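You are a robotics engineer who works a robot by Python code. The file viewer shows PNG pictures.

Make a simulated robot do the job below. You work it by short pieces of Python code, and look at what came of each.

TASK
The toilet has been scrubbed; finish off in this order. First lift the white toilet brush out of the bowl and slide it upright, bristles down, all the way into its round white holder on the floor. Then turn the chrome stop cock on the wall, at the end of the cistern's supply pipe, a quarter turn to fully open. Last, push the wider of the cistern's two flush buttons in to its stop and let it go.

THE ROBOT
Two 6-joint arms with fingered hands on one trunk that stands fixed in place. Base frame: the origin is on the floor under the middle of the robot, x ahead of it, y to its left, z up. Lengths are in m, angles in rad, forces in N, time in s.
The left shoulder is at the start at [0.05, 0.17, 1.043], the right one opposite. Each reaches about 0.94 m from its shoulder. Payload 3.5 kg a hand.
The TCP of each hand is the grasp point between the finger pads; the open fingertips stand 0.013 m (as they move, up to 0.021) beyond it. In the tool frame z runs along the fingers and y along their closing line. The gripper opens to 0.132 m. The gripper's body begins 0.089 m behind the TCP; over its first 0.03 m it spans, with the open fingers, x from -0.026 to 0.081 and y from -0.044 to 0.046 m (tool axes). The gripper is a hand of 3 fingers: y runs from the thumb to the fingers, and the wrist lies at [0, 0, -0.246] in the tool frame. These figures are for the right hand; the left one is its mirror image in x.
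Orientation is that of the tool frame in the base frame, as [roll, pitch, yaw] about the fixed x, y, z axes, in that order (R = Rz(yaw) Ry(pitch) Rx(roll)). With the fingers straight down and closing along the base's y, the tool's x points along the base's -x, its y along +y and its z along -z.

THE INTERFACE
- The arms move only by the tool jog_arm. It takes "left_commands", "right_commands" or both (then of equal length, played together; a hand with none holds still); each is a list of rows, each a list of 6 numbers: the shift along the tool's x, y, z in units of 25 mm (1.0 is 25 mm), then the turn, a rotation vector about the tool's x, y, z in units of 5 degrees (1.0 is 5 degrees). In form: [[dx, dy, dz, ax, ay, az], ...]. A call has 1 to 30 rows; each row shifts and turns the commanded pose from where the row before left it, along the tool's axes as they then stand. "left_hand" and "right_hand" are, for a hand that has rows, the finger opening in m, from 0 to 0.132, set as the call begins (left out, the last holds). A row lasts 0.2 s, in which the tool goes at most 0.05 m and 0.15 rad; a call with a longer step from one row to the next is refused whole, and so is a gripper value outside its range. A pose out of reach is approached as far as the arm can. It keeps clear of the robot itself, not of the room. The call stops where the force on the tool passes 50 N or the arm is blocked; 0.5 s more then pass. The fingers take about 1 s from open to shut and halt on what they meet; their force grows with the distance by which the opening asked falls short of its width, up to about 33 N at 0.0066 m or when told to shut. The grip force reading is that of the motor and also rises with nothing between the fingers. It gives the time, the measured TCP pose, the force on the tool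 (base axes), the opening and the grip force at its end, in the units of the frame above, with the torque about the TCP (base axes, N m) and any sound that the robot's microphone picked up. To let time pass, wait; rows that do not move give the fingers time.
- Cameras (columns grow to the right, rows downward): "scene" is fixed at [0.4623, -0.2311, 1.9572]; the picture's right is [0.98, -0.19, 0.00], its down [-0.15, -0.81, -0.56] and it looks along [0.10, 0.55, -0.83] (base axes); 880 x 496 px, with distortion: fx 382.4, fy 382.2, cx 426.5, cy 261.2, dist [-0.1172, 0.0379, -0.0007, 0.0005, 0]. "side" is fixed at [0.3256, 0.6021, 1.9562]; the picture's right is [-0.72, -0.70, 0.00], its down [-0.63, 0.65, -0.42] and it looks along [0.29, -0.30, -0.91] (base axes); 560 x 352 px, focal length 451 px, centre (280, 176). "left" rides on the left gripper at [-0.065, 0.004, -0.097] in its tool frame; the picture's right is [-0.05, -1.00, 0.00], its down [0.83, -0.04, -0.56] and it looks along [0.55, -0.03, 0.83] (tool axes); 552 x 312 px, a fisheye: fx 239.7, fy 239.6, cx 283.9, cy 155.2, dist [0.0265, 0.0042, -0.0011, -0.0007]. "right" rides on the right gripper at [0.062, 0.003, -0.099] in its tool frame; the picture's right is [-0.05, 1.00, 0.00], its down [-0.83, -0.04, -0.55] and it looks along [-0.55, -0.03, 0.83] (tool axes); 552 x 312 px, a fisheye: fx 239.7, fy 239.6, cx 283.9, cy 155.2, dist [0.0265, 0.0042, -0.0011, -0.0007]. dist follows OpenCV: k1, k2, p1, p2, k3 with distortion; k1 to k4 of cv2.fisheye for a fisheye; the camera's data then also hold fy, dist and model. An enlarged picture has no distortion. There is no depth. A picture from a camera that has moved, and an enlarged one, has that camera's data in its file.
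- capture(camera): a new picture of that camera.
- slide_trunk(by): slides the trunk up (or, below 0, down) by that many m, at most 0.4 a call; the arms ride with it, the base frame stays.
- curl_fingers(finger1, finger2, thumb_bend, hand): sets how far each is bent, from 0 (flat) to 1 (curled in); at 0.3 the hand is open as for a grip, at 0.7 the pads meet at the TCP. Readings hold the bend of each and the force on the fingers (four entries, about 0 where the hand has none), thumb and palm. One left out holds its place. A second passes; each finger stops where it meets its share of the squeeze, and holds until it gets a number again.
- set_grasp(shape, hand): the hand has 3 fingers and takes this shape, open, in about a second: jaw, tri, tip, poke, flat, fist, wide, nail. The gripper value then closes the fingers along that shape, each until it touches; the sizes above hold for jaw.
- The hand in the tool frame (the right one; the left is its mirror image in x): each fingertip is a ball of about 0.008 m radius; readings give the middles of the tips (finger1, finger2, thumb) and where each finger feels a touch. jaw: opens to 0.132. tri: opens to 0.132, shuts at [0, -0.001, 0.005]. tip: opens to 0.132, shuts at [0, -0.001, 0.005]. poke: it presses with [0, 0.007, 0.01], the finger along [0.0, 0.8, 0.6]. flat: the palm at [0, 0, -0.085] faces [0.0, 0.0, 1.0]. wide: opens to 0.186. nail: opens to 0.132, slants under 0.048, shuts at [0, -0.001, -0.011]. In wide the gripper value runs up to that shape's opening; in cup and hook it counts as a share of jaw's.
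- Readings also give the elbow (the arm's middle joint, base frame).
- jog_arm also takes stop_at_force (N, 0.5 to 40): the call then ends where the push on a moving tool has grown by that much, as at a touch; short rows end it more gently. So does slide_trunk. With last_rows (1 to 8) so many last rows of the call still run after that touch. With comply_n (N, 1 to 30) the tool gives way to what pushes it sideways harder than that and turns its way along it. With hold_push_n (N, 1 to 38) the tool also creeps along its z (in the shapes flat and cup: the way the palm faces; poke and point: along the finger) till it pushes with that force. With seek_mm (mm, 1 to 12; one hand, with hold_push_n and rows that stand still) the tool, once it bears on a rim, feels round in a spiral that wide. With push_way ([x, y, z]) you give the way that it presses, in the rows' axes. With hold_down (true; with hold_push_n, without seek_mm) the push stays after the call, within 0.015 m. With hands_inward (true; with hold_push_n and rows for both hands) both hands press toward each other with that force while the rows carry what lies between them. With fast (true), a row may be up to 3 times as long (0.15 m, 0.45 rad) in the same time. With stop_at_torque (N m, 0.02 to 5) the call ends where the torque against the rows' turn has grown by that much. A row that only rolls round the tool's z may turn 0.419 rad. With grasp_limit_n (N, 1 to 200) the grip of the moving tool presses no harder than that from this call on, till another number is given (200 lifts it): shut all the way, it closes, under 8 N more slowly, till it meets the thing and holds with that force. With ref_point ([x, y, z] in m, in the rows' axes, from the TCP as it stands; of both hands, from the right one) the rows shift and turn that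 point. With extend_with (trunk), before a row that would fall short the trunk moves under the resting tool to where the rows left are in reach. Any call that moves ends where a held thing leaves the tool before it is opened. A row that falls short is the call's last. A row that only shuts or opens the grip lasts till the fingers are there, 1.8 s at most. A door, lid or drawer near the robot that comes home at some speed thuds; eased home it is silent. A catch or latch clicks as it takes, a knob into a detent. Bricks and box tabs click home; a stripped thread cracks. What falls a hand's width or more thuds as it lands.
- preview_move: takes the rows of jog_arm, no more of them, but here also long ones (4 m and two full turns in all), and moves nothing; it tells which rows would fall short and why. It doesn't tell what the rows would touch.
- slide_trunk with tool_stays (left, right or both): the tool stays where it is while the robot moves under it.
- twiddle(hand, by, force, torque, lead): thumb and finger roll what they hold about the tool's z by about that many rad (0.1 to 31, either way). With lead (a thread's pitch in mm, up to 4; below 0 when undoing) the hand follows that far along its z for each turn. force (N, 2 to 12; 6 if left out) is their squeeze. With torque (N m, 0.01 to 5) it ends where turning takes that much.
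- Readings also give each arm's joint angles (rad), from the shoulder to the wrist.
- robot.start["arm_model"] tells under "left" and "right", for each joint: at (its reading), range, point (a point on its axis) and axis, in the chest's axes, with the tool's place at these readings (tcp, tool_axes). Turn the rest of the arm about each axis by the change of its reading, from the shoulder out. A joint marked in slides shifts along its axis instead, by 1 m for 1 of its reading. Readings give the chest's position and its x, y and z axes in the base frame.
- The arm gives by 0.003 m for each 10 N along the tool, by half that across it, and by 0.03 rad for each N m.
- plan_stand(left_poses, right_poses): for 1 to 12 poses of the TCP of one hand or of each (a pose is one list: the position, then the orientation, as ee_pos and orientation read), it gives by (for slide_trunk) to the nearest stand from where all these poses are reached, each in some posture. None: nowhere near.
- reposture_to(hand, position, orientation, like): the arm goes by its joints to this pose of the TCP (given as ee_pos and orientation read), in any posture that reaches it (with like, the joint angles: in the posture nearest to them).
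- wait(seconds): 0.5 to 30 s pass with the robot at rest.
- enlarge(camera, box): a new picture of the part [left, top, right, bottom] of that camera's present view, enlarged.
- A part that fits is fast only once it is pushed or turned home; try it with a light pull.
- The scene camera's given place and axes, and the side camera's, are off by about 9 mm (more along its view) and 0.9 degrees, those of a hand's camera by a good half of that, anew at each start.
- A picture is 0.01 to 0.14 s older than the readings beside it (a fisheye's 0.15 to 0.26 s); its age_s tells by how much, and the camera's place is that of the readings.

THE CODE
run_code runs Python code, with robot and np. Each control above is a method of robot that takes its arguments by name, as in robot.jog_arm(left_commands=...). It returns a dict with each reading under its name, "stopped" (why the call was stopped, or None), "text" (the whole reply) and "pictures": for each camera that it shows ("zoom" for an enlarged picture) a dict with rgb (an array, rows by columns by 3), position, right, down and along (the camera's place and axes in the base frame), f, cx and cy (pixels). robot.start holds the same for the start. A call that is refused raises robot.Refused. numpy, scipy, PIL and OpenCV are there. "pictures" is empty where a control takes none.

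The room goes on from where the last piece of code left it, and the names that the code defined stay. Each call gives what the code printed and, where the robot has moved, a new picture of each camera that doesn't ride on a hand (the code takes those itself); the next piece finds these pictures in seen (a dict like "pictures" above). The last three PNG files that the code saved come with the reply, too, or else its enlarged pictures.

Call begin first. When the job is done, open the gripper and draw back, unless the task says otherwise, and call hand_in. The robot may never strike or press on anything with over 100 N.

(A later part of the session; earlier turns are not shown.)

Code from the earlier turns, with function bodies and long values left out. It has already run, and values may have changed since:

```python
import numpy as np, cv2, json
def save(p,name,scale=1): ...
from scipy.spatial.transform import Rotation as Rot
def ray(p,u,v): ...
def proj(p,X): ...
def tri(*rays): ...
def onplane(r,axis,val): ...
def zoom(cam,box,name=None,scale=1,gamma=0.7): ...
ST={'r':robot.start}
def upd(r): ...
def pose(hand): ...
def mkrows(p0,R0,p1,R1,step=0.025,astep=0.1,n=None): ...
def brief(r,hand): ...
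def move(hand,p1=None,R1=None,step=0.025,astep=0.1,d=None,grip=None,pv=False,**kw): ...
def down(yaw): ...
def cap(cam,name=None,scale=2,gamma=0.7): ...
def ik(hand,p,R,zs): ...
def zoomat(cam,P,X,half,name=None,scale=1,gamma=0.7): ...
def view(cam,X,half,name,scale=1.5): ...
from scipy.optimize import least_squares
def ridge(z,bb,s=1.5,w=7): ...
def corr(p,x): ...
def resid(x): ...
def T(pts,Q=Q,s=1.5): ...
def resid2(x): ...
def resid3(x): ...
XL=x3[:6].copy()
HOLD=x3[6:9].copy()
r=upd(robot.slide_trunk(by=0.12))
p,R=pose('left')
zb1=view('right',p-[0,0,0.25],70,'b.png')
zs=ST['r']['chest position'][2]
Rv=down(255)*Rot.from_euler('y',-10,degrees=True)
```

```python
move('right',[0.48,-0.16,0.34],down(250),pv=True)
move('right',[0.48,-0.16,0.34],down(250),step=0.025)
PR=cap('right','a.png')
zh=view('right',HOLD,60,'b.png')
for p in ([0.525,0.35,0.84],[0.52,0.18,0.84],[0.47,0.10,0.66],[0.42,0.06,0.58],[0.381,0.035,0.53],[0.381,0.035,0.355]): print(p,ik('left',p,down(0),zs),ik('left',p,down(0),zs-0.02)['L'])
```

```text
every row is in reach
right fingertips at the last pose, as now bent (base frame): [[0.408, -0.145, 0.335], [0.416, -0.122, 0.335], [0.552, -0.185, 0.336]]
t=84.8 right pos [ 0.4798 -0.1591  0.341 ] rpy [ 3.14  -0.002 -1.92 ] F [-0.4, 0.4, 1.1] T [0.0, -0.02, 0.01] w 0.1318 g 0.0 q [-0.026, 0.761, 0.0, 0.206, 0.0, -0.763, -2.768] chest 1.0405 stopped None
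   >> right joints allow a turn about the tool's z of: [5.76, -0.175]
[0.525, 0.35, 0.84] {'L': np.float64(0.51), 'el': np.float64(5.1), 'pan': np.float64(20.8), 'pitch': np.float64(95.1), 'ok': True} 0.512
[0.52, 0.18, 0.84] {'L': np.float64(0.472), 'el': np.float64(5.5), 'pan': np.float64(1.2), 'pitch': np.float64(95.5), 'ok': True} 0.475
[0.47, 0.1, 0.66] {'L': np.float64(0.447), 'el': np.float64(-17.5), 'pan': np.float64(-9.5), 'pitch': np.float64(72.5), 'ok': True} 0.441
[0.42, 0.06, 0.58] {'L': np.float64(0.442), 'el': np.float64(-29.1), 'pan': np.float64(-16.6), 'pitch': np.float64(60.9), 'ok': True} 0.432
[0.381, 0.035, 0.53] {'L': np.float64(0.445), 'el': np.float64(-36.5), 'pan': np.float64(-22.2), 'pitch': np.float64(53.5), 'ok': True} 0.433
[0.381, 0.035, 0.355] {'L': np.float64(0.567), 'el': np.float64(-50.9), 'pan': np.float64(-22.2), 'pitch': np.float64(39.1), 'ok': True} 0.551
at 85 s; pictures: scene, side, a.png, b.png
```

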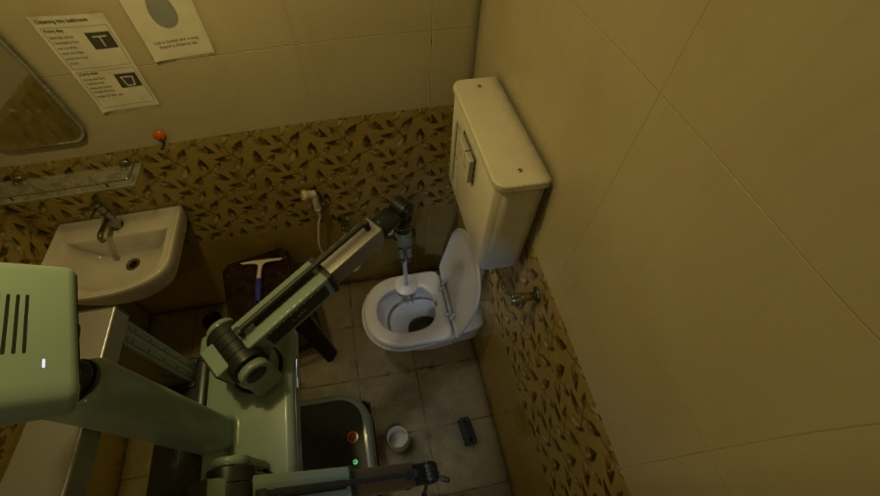

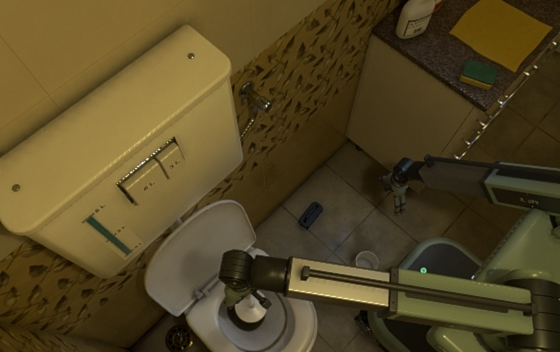

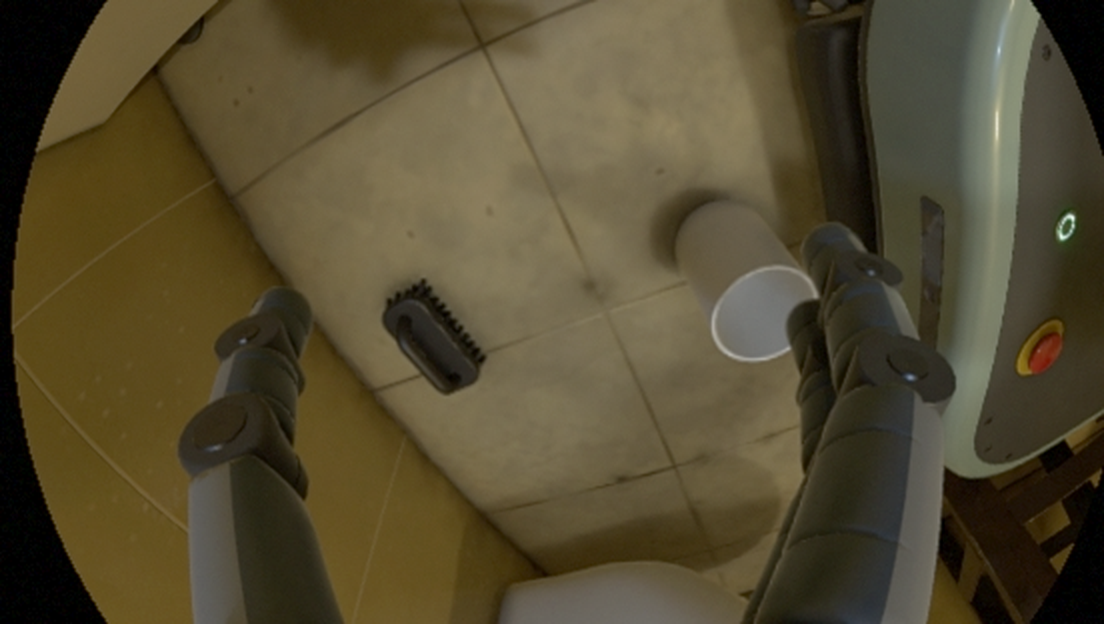

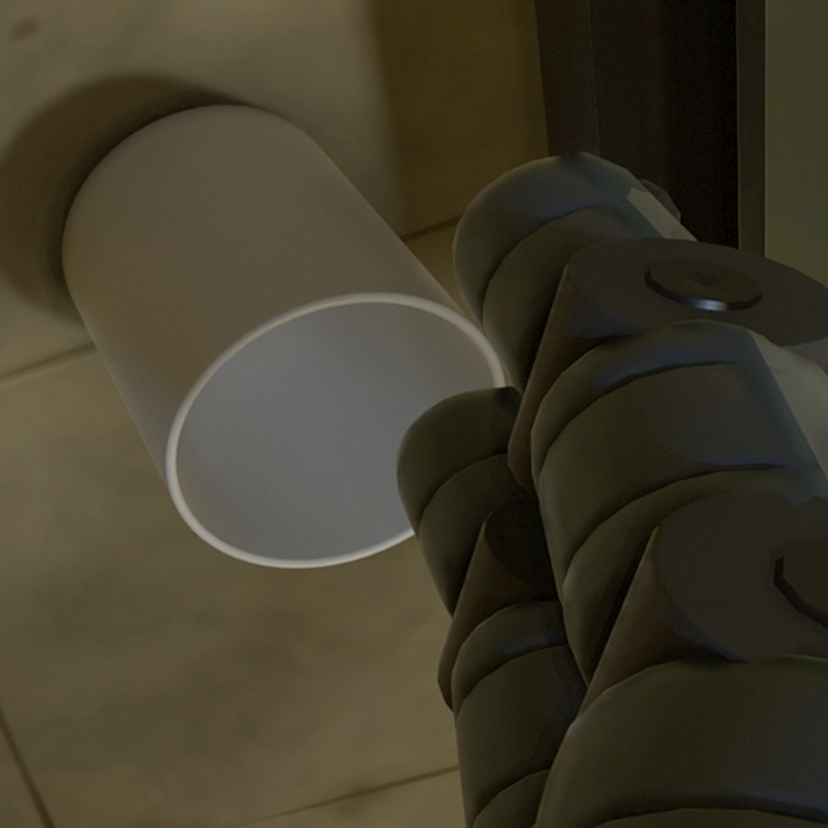

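```python
move('right',[0.50,-0.16,0.36],down(140),astep=0.14)
move('right',None,down(30),astep=0.14)
move('right',[0.50,-0.15,0.33],down(298),astep=0.14)
PR=cap('right','a.png')
zh=view('right',HOLD,60,'b.png')
r=move('left',[0.525,0.20,0.845],down(0),step=0.025)
if not r['stopped']: r=move('left',[0.47,0.10,0.68],down(0),step=0.02)
if not r['stopped']: r=move('left',[0.381,0.035,0.55],down(0),step=0.015)
P=cap('left','c.png')
```

```text
t=88.2 right pos [ 0.5016 -0.1594  0.3601] rpy [-3.139  0.003  2.438] F [-0.2, -0.8, 0.0] T [-0.03, 0.03, 0.03] w 0.1318 g 0.1 q [-0.023, 0.805, 0.0, 0.206, -0.003, -0.803, -0.84] chest 1.0405 stopped None
   >> right joints allow a turn about the tool's z of: [3.84, -2.094]
t=91.5 right pos [ 0.5016 -0.1592  0.3599] rpy [-3.139 -0.002  0.527] F [-0.2, -0.1, 0.4] T [-0.02, -0.01, 0.0] w 0.1318 g 0.0 q [-0.021, 0.805, 0.0, 0.206, 0.005, -0.803, 1.059] chest 1.0405 stopped None
   >> right joints allow a turn about the tool's z of: [1.92, -4.014]
t=94.5 right pos [ 0.5003 -0.1505  0.3298] rpy [ 3.14  -0.002 -1.087] F [-0.1, 1.3, 0.4] T [-0.03, 0.01, 0.0] w 0.1318 g 0.0 q [-0.044, 0.77, 0.0, 0.227, -0.003, -0.77, 2.702] chest 1.0405 stopped None
   >> right joints allow a turn about the tool's z of: [0.175, -5.585]
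t=97.7 left pos [0.5237 0.2006 0.8472] rpy [ 3.136  0.001 -0.003] F [1.0, 0.6, -1.8] T [0.01, -0.01, 0.0] w 0.0149 g 24.6 q [0.066, 1.682, 0.0, 0.058, 0.005, -1.682, -1.641] chest 1.0405 stopped None
   >> left joints allow a turn about the tool's z of: [1.222, -4.538]
t=100.4 left pos [0.47   0.0997 0.6786] rpy [-3.136 -0.001 -0.004] F [-0.6, -0.4, -0.6] T [-0.01, 0.01, -0.05] w 0.0149 g 25.5 q [-0.168, 1.306, 0.0, 0.021, -0.005, -1.306, -1.405] chest 1.0409 stopped None
   >> left joints allow a turn about the tool's z of: [1.571, -4.363]
t=103.3 left pos [0.3825 0.035  0.551 ] rpy [3.139 0.002 0.007] F [-0.5, -0.5, -1.8] T [-0.05, -0.01, -0.02] w 0.0149 g 24.8 q [-0.386, 0.976, 0.0, 0.014, 0.003, -0.974, -1.18] chest 1.0409 stopped None
   >> left joints allow a turn about the tool's z of: [1.745, -4.189]
at 103 s; pictures: scene, side, a.png, b.png, c.png
```

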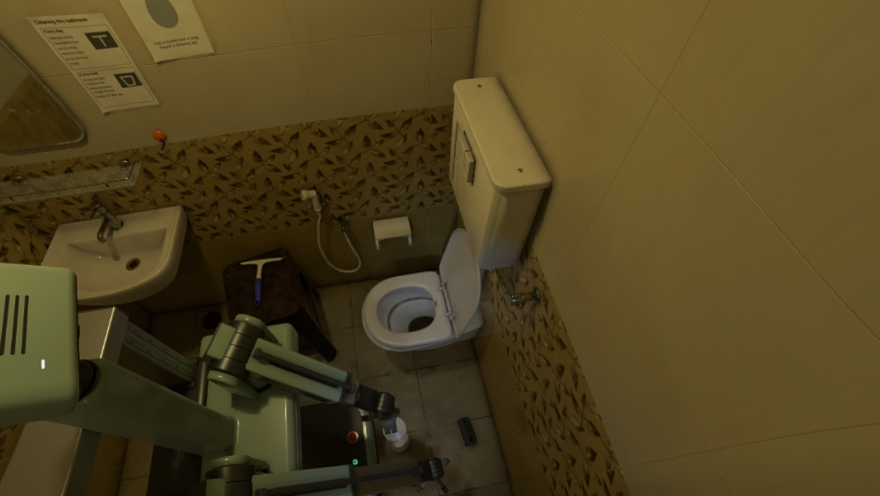

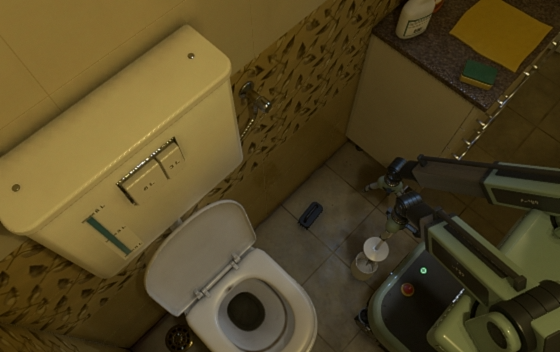

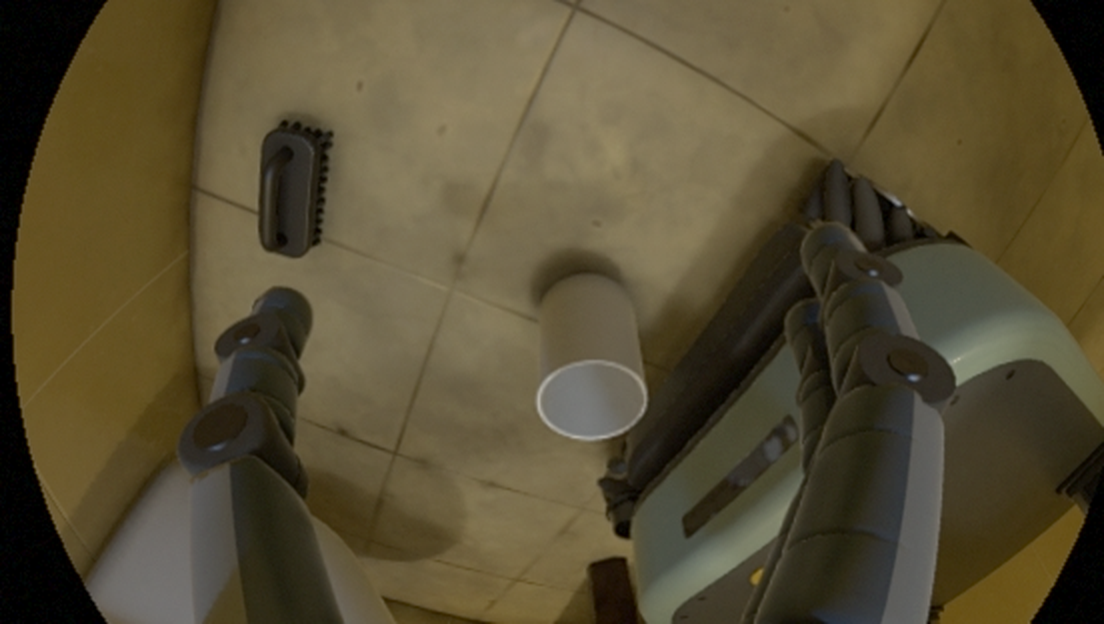

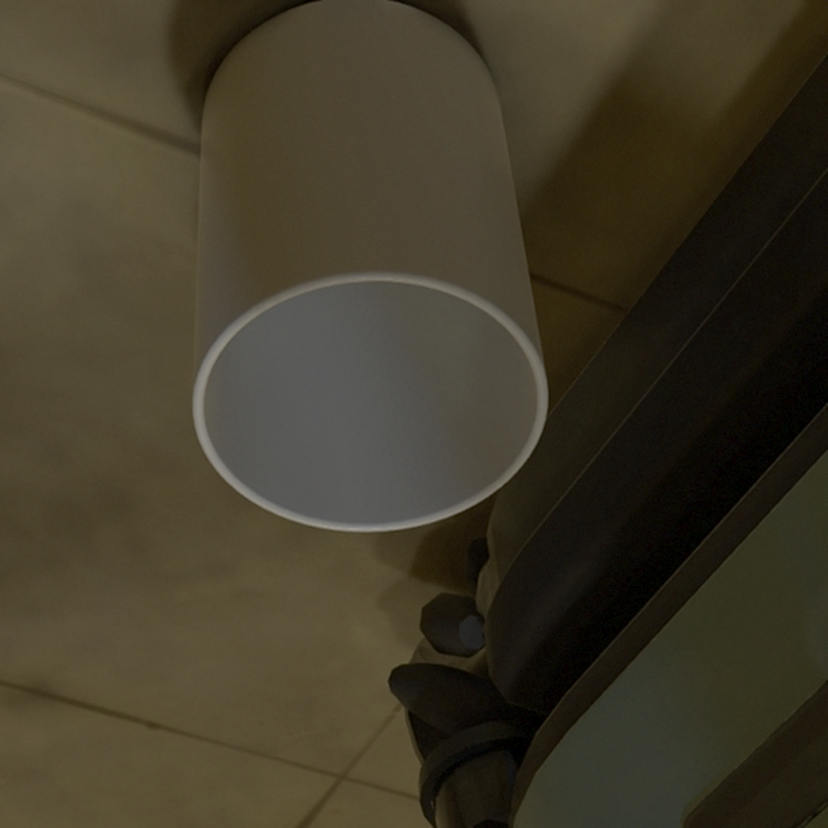

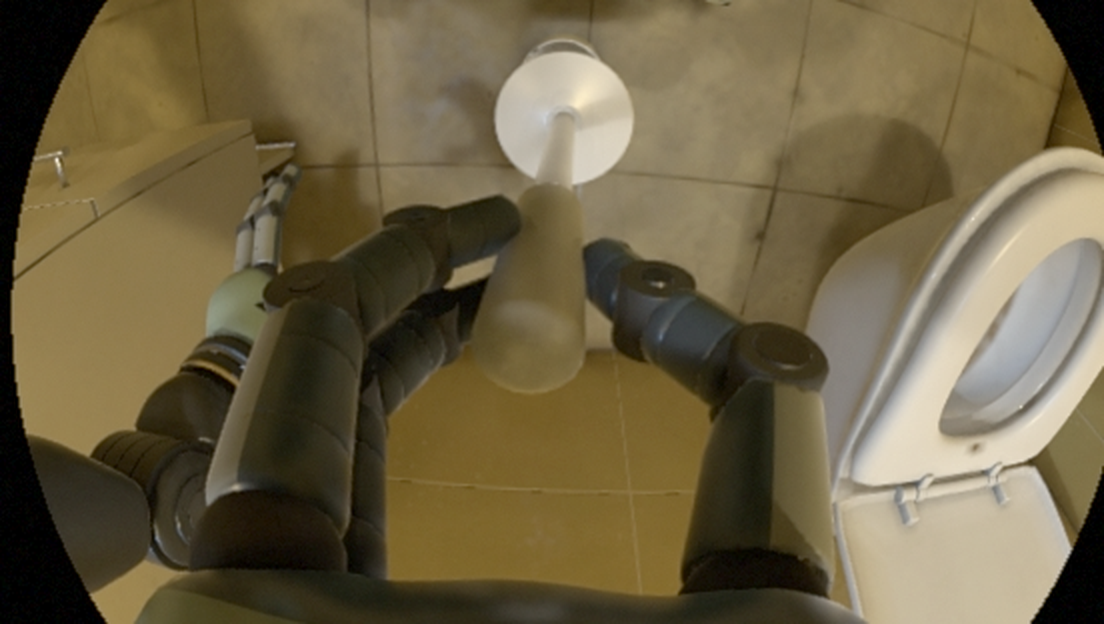

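```python
p,R=pose('left')
zd=view('left',p-[0,0,0.22],50,'a.png')
zr=view('right',HOLD+[0,0,0.08],75,'b.png')
print(ST['r']['left_touch'],ST['r']['left_fingertips'])
q=corr(zd,XL)
print(proj(q,[p+R.apply([0,0,0.223]),HOLD,HOLD-[0.0443,0,0]])*1.5)
```

```text
[[-0.0088, 0.0106, 0.0056], [0.0073, 0.0104, 0.005], [-0.0015, -0.0104, 0.0039]] [[-0.012, 0.0144, 0.0049], [0.0119, 0.0124, 0.0051], [-0.0002, -0.0154, 0.0026]]
[[378.4955 410.8335]
 [392.3372 274.72  ]
 [400.3067  89.4249]]
at 103 s; pictures: a.png, b.png
```

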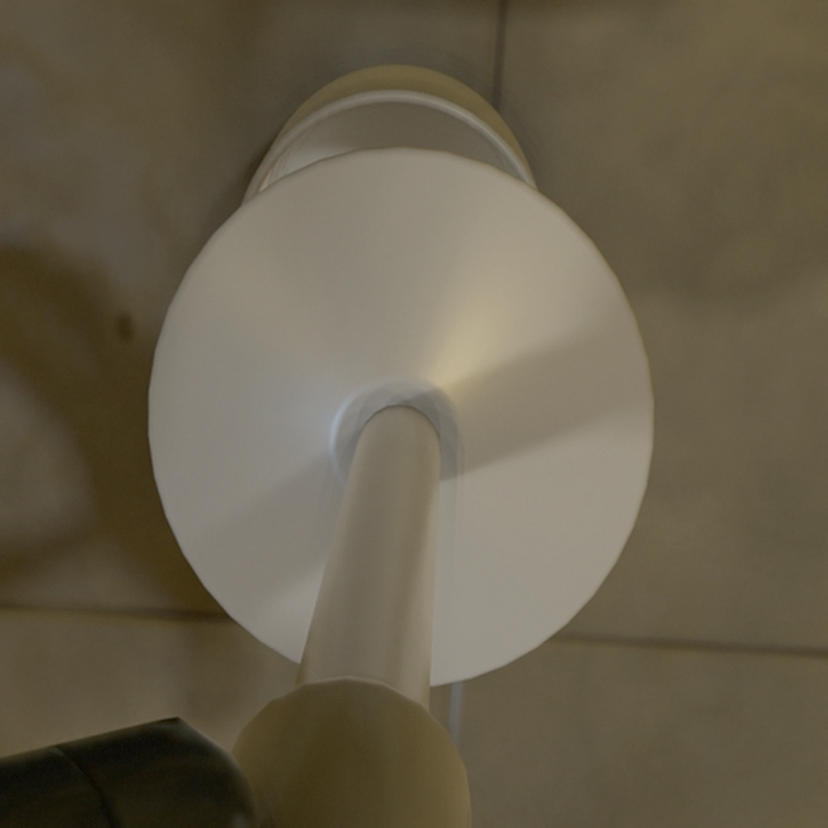

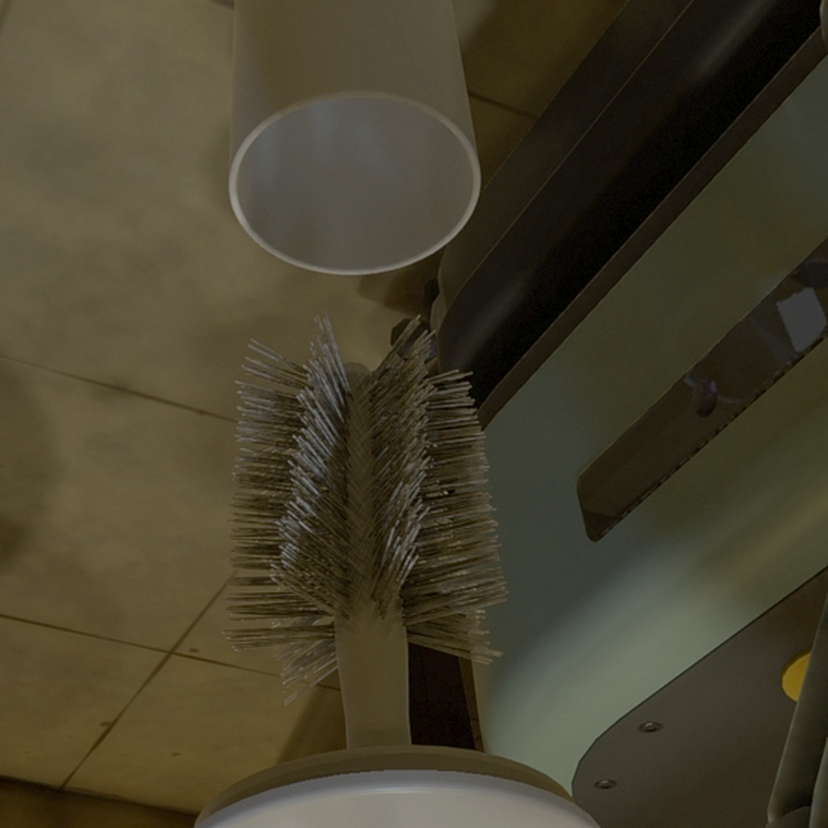

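```python
def fitcircle_plane(q,pts,z,s=1.5):
    X=np.array([onplane(ray(q,u/s,v/s),2,z) for u,v in pts])
    c=least_squares(lambda c:np.hypot(X[:,0]-c[0],X[:,1]-c[1])-c[2],[*X[:,:2].mean(0),0.045]).x
    return c
dpts=[(148,420),(654,410),(400,147),(440,685),(243,204),(537,188),(300,664),(563,628),(180,545)]
for dz in (0.215,0.22,0.225,0.23): print(dz,fitcircle_plane(q,dpts,p[2]-dz))
c=fitcircle_plane(q,dpts,p[2]-0.222)
disc_t=R.inv().apply(np.array([c[0],c[1],p[2]-0.222])-p); print('disc in tool',disc_t)
grip_t=np.array([0.0,-0.0005,0.005])
ax_t=(disc_t-grip_t)/np.linalg.norm(disc_t-grip_t)
Rc=Rot.align_vectors([[0,0,1]],[ax_t])[0]   # maps ax_t -> tool z
Rup=down(0)*Rc; print(Rup.apply(ax_t), Rup.as_euler('xyz'))
def tcp_for(xy,ztcp): 
    d=Rup.apply(disc_t); return np.array([xy[0]-d[0],xy[1]-d[1],ztcp])
HX=np.array([0.3812,0.0345])
move('left',tcp_for(HX,0.505),Rup,step=0.008,stop_at_force=2)
p,R=pose('left'); print('disc',p+R.apply(disc_t),'tip',p+R.apply(disc_t+0.125*ax_t))
zd=view('left',p-[0,0,0.22],50,'a.png')
zr=view('right',HOLD+[0,0,0.06],75,'b.png')
```

```text
0.215 [0.3853 0.039  0.0463]
0.22 [0.3863 0.039  0.047 ]
0.225 [0.3873 0.0391 0.0477]
0.23 [0.3883 0.0391 0.0484]
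disc in tool [ 0.0047 -0.0046  0.222 ]
[-0. -0. -1.] [ 3.1227  0.0215 -0.0002]
t=105.7 left pos [0.3807 0.0331 0.5049] rpy [ 3.124  0.014 -0.003] F [1.0, -0.5, -1.4] T [-0.02, -0.01, 0.01] w 0.0149 g 24.9 q [-0.374, 0.894, 0.0, 0.042, 0.028, -0.897, -1.216] chest 1.0409 stopped None
   >> left joints allow a turn about the tool's z of: [1.745, -4.189]
disc [0.3823 0.0338 0.2828] tip [0.3832 0.0339 0.1578]
at 106 s; pictures: scene, side, a.png, b.png
```

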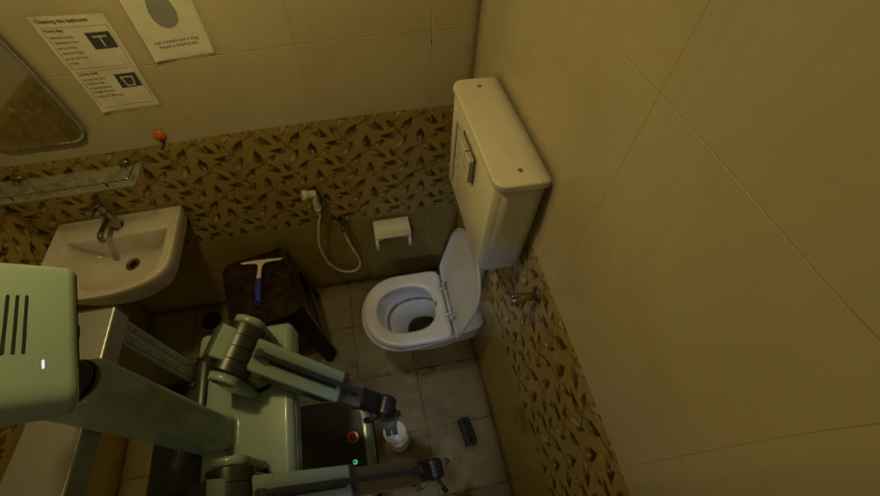

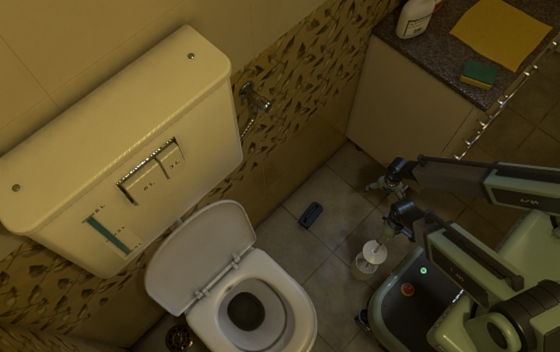

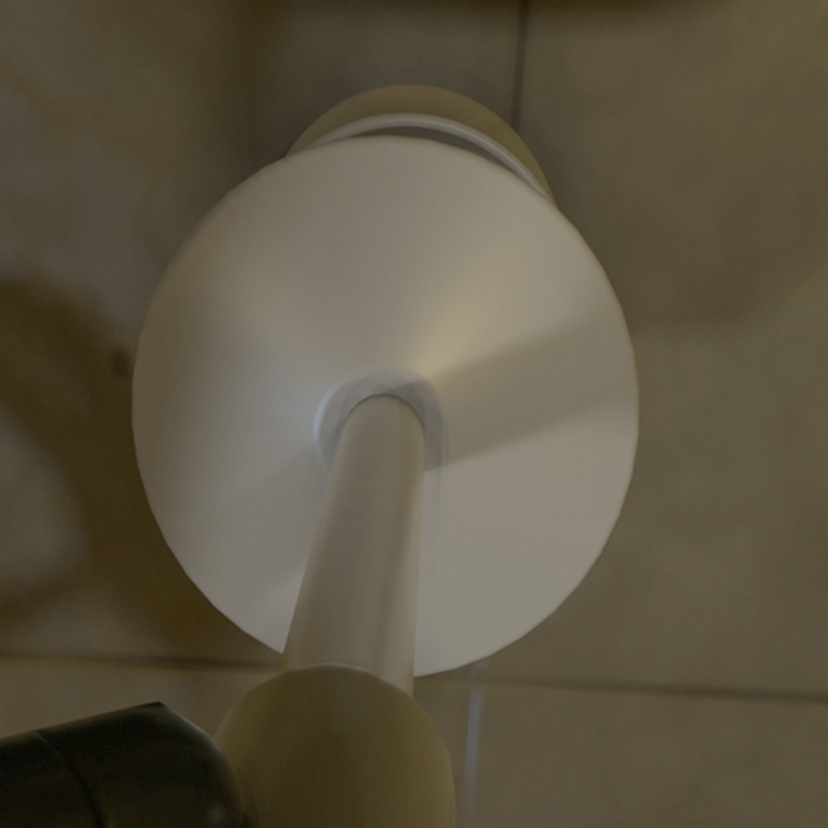

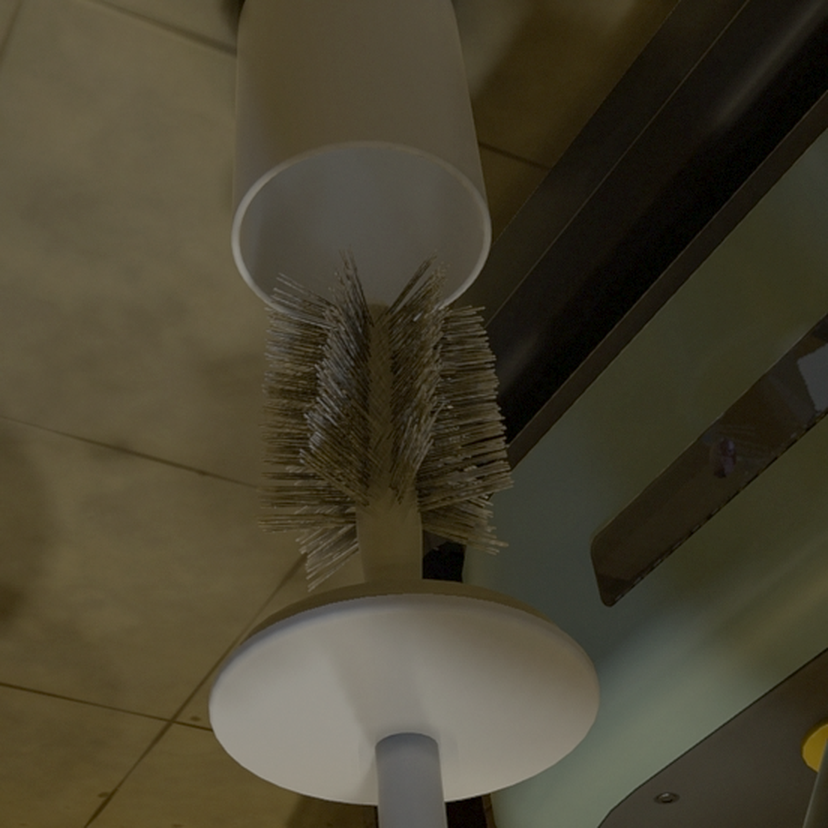

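```python
def circ3(q,pts,rad,z0,s=1.5):
    def f(c):
        X=np.array([onplane(ray(q,u/s,v/s),2,c[2]) for u,v in pts]); return np.hypot(X[:,0]-c[0],X[:,1]-c[1])-rad
    so=least_squares(f,[0.381,0.035,z0],x_scale=0.001); return so.x,np.abs(so.fun).max()
rimR=[(231,240),(492,232),(362,141),(270,306),(448,306),(262,176),(465,178)]
discR=[(208,710),(600,692),(400,594),(378,804),(446,801),(250,640),(560,630),(280,782),(530,775)]
a=circ3(zr,rimR,0.0455,0.135);b=circ3(zr,discR,0.0468,0.28);print(a,b,b[0]-a[0])
o=np.array(zr['position']); dv=a[0]-o; lat=np.array([-dv[1],dv[0],0]); lat/=np.linalg.norm(lat); print('lat',lat,np.dot(b[0]-a[0],lat))
for uv in ((378,306),(389,530),(394,578),(408,750)):
    oo,d=ray(zr,uv[0]/1.5,uv[1]/1.5); t=np.linalg.norm(dv[:2])/np.linalg.norm(d[:2]); X=oo+t*d; print(uv,X,np.dot(X-a[0],lat))
q=corr(zd,XL)
dp=[(u-16,v-11) for u,v in dpts]
print('L disc',circ3(q,dp,0.0468,0.28))
rimL=[(400,113),(312,143),(548,195),(480,131),(350,122)]
X=np.array([onplane(ray(q,u/1.5,v/1.5),2,0.136) for u,v in rimL]); print(least_squares(lambda c:np.hypot(X[:,0]-c[0],X[:,1]-c[1])-0.0457,[0.381,0.035]).x)
```

```text
(array([0.3905, 0.0362, 0.1482]), np.float64(0.00045200430618669296)) (array([0.3905, 0.0303, 0.3037]), np.float64(0.0022911673525215018)) [-0.     -0.0059  0.1554]
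lat [-0.8724 -0.4887  0.    ] 0.002871315668241571
(378, 306) [0.3869 0.0341 0.1775] 0.004197754926429722
(389, 530) [0.3884 0.0349 0.2559] 0.0024902522648232264
(394, 578) [0.388  0.0348 0.2692] 0.0028808415713996267
(408, 750) [0.3878 0.0346 0.3097] 0.0031812256897057493
L disc (array([0.3836, 0.0348, 0.2845]), np.float64(0.0002034860325416249))
[0.3841 0.0365]
at 106 s; pictures: none, as the robot has not moved
```

```python
HX=HX+[0.0025,0.0012]
move('left',tcp_for(HX,0.495),Rup,step=0.005,stop_at_force=2.5)
r=move('left',tcp_for(HX,0.44),Rup,step=0.005,stop_at_force=2.5)
p,R=pose('left'); print('disc',p+R.apply(disc_t))
zd=view('left',p-[0,0,0.22],50,'a.png')
zr=view('right',HOLD+[0,0,0.02],65,'b.png')
```

```text
t=106.8 left pos [0.3838 0.0357 0.4943] rpy [ 3.124  0.021 -0.003] F [-0.8, -0.3, -2.3] T [0.02, -0.03, -0.02] w 0.0149 g 24.7 q [-0.365, 0.881, 0.0, 0.051, 0.03, -0.894, -1.227] chest 1.0409 stopped None
   >> left joints allow a turn about the tool's z of: [1.745, -4.189]
t=109.6 left pos [0.3838 0.0347 0.4413] rpy [3.119 0.023 0.002] F [0.3, 0.1, -1.3] T [0.01, 0.03, -0.02] w 0.0149 g 24.6 q [-0.365, 0.798, 0.0, 0.087, 0.042, -0.81, -1.232] chest 1.0409 stopped None
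   >> left joints allow a turn about the tool's z of: [1.745, -4.189]
disc [0.3834 0.0343 0.2192]
at 110 s; pictures: scene, side, a.png, b.png
```

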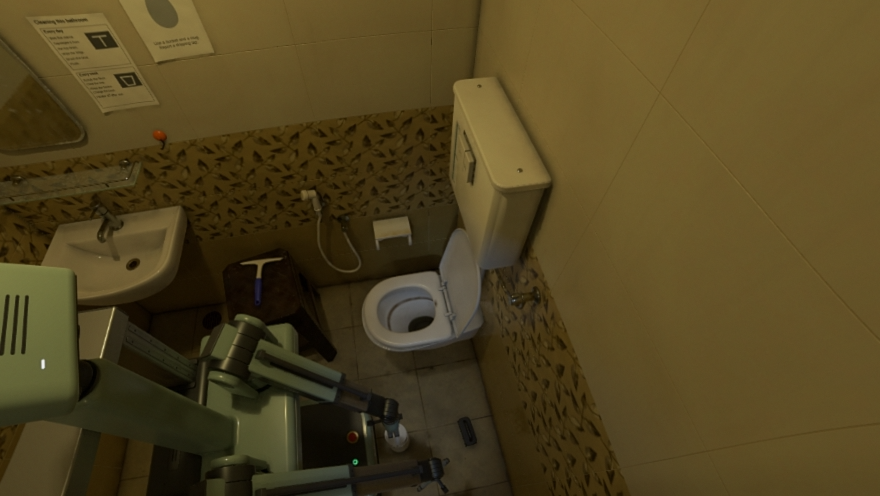

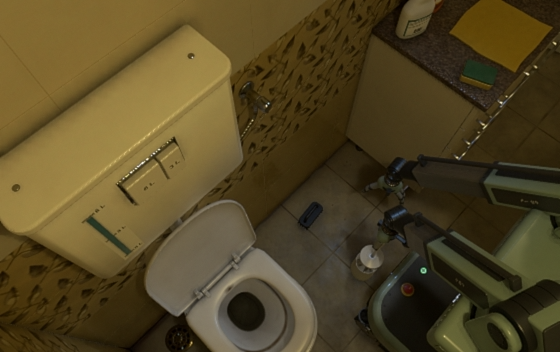

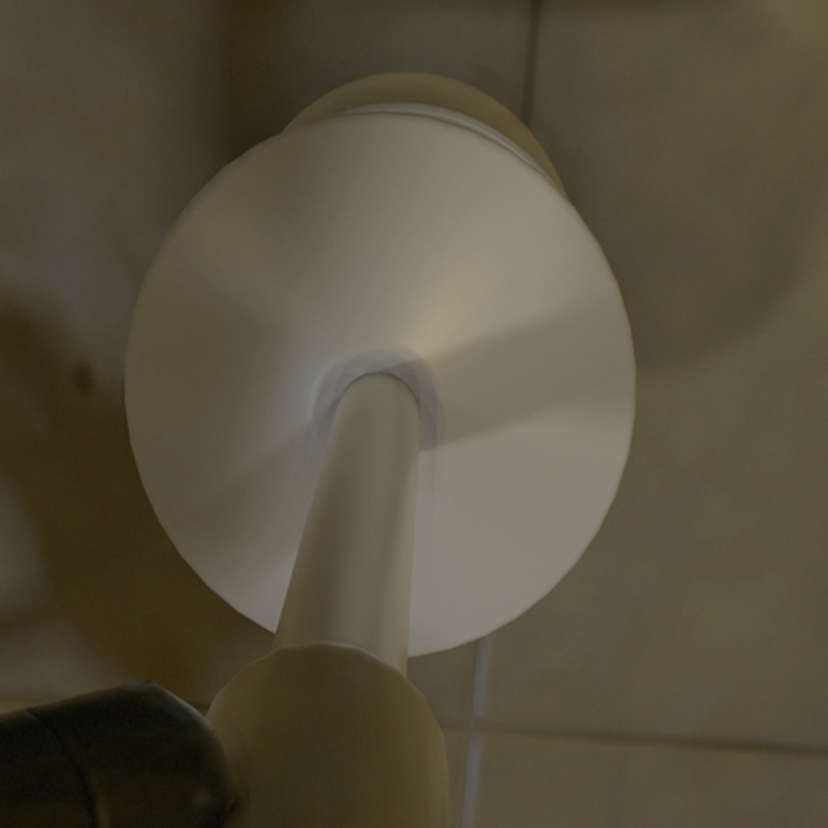

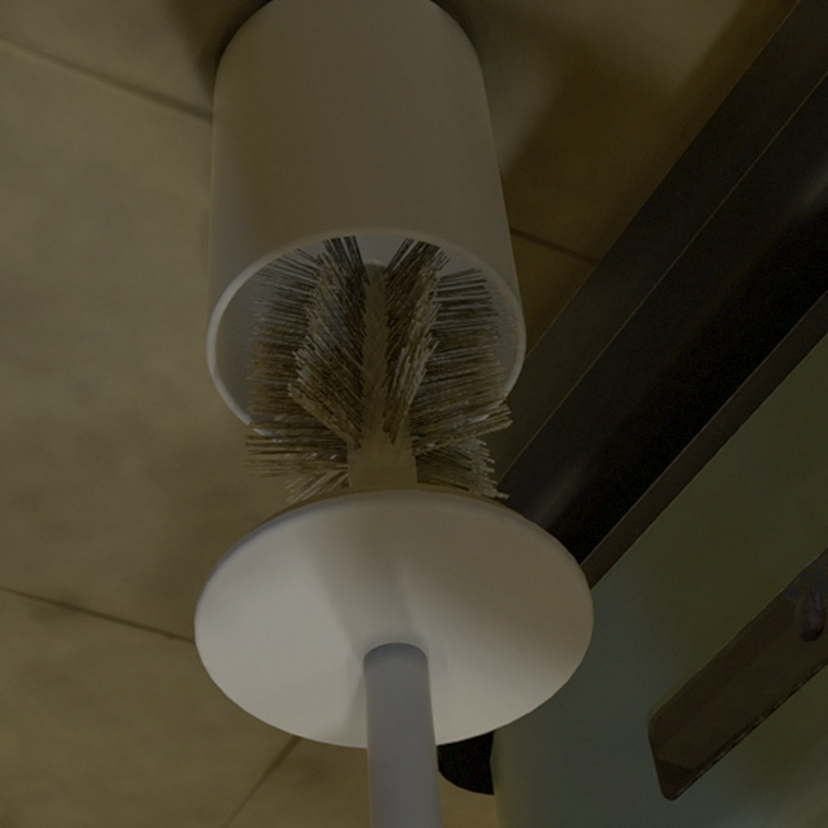

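```python
HX=HX+[0.0,0.001]
r=upd(robot.slide_trunk(by=-0.02,stop_at_force=3)); brief(r,'left')
r=move('left',tcp_for(HX,0.383),Rup,step=0.005,stop_at_force=2.5)
p,R=pose('left'); print('disc',p+R.apply(disc_t))
zd=view('left',p-[0,0,0.22],50,'a.png')
zr=view('right',HOLD+[0,0,0.0],50,'b.png')
```

```text
t=111.5 left pos [0.3835 0.0354 0.4217] rpy [3.119 0.023 0.002] F [0.2, 0.0, -2.0] T [-0.02, 0.03, -0.04] w 0.0149 g 24.8 q [-0.363, 0.792, 0.0, 0.089, 0.042, -0.806, -1.232] chest 1.0247 stopped None
t=113.6 left pos [0.3843 0.0357 0.3825] rpy [3.119 0.023 0.002] F [0.0, -0.8, -1.1] T [0.02, -0.04, 0.01] w 0.0149 g 25.2 q [-0.361, 0.74, 0.0, 0.117, 0.044, -0.754, -1.237] chest 1.0247 stopped None
   >> left joints allow a turn about the tool's z of: [1.745, -4.189]
disc [0.3839 0.0353 0.1604]
at 114 s; pictures: scene, side, a.png, b.png
```

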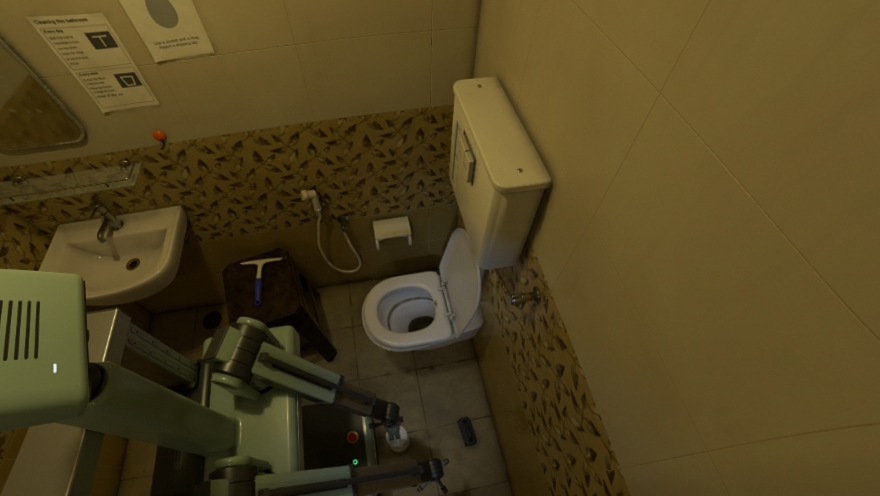

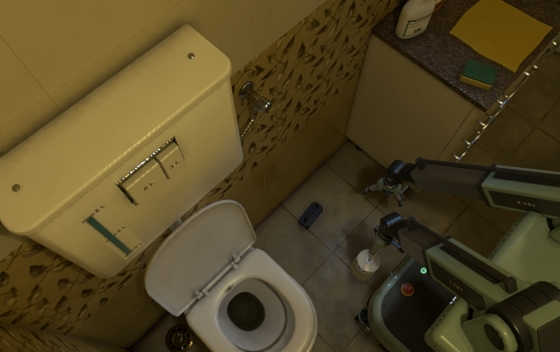

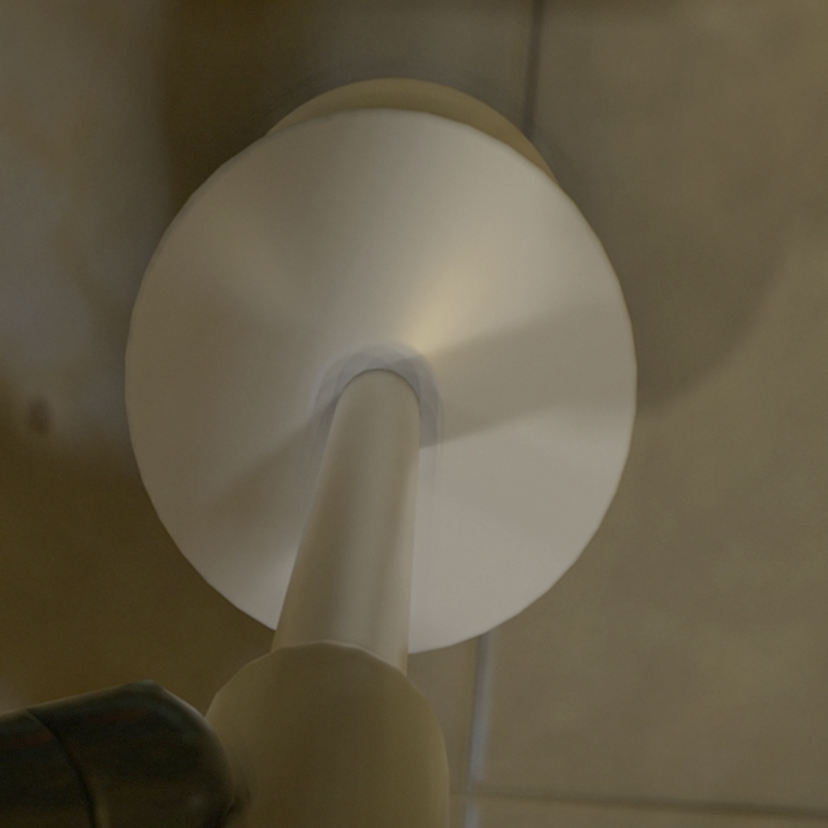

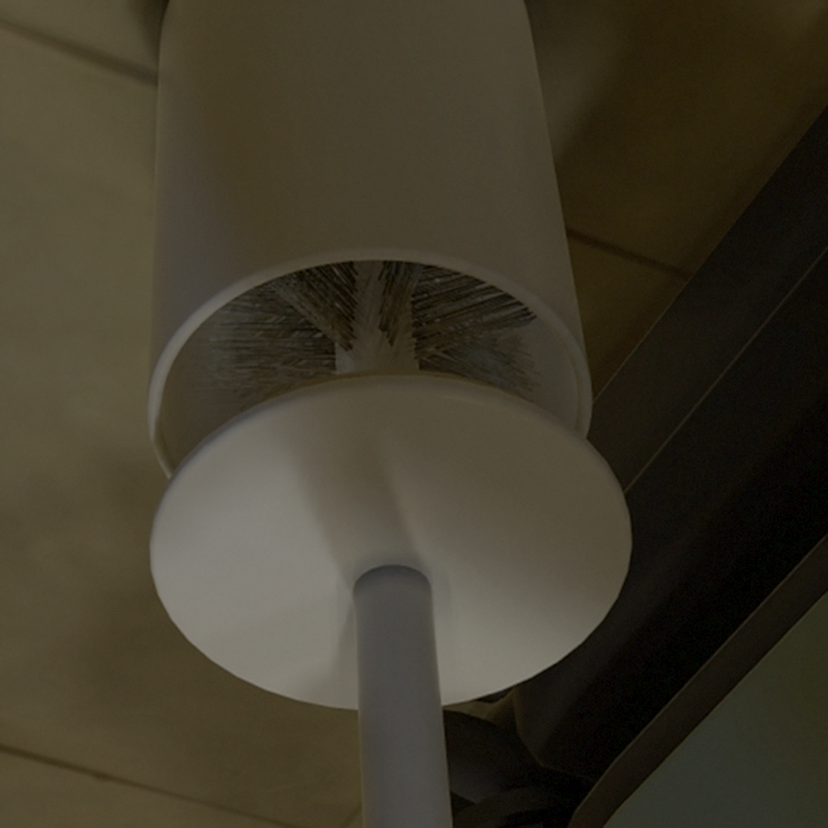

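```python
q=corr(zd,XL)
dp=[(124,385),(637,375),(385,108),(409,653),(268,135),(560,186),(275,631),(485,633)]
print('L disc',circ3(q,dp,0.0468,0.16))
X=np.array([onplane(ray(q,u/1.5,v/1.5),2,0.006) for u,v in [(395,78),(270,133),(558,181),(525,137),(330,91)]]); print(least_squares(lambda c:np.hypot(X[:,0]-c[0],X[:,1]-c[1])-0.0457,[0.381,0.035]).x)
a=circ3(zr,[(148,410),(593,400),(370,247),(168,478),(587,440),(240,285),(510,287)],0.0455,0.135);b=circ3(zr,[(150,548),(632,535),(385,376),(358,709),(443,706),(170,480),(586,441),(515,685)],0.0468,0.16);print(a,b,b[0]-a[0],np.dot(b[0]-a[0],lat))
HX=HX+[0.002,0.001]
r=move('left',tcp_for(HX,0.370),Rup,step=0.003,stop_at_force=2.5)
p,R=pose('left'); print('disc',p+R.apply(disc_t))
zr=view('right',HOLD+[0,0,0.0],50,'b.png')
```

```text
L disc (array([0.3829, 0.0362, 0.162 ]), np.float64(0.00022147357147915547))
[0.3801 0.037 ]
(array([0.3896, 0.0368, 0.1464]), np.float64(0.0010035955335553418)) (array([0.3866, 0.0371, 0.1803]), np.float64(0.0014891239479251292)) [-0.003   0.0004  0.0339] 0.0024344633321505115
t=115.0 left pos [0.386  0.0372 0.3686] rpy [ 3.127  0.021 -0.005] F [-0.5, 0.2, -0.6] T [0.0, -0.01, -0.03] w 0.015 g 25.4 q [-0.361, 0.728, 0.0, 0.127, 0.033, -0.74, -1.237] chest 1.0247 stopped None
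   >> left joints allow a turn about the tool's z of: [1.745, -4.189]
disc [0.386  0.0386 0.1465]
at 115 s; pictures: scene, side, b.png
```

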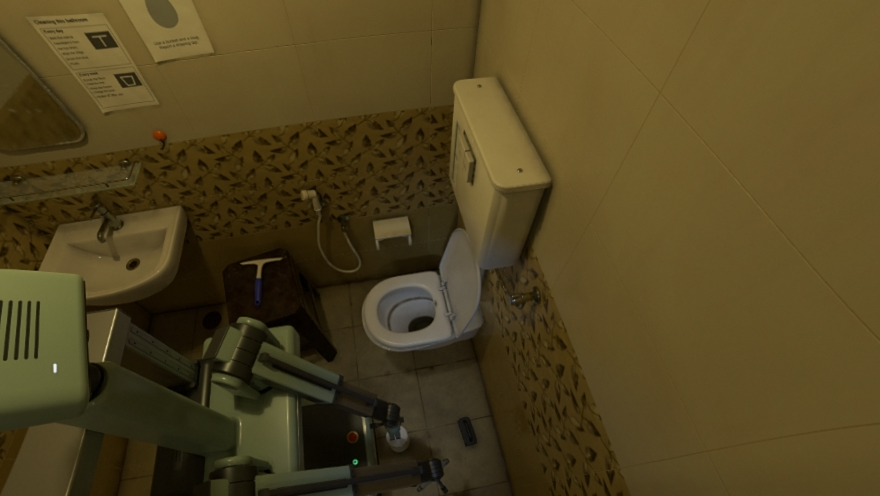

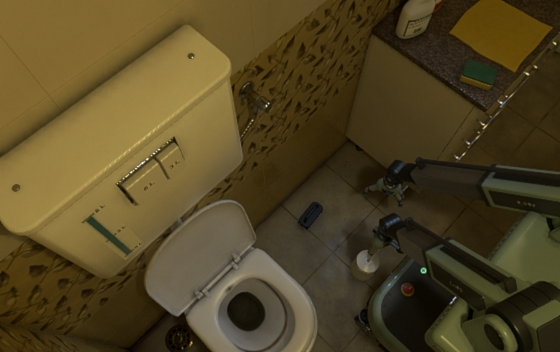

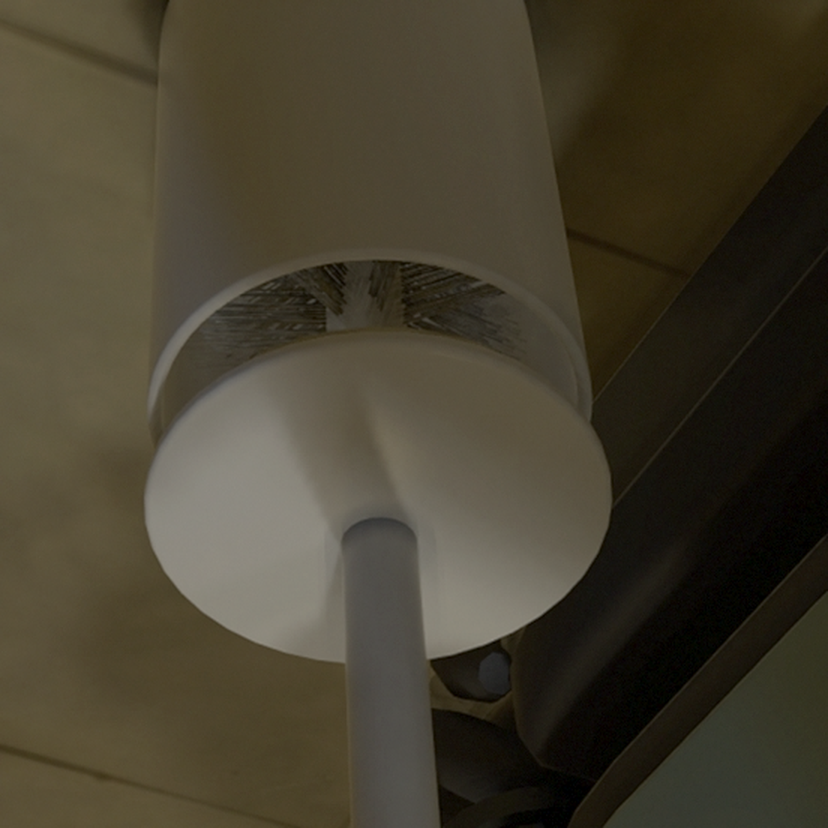

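```python
r=move('left',d=[0,0,-0.028],step=0.002,stop_at_force=2.5)
r=upd(robot.wait(seconds=1)); print(r.get('left_mean force'),r['left_ee_pos'])
zd=view('left',pose('left')[0]-[0,0,0.22],50,'a.png')
zr=view('right',HOLD+[0,0,0.0],50,'b.png')
```

```text
t=117.3 left pos [0.3856 0.0356 0.3547] rpy [ 3.127  0.021 -0.005] F [0.3, -0.2, -0.9] T [0.03, 0.03, -0.01] w 0.0151 g 24.9 q [-0.361, 0.71, 0.0, 0.138, 0.033, -0.726, -1.237] chest 1.0247 stopped stopped in row 9 (left hand): the force on the tool changed by as much as was asked; the commanded pose now lies on the row's line, as far along as the tool got
   >> left joints allow a turn about the tool's z of: [1.745, -4.189]
   >> stopped in row 9 (left hand): the force on the tool changed by as much as was asked; the commanded pose now lies on the row's line, as far along as the tool got
[-0.15, -0.33, -0.47] [0.3856, 0.0356, 0.3547]
at 118 s; pictures: scene, side, a.png, b.png
```

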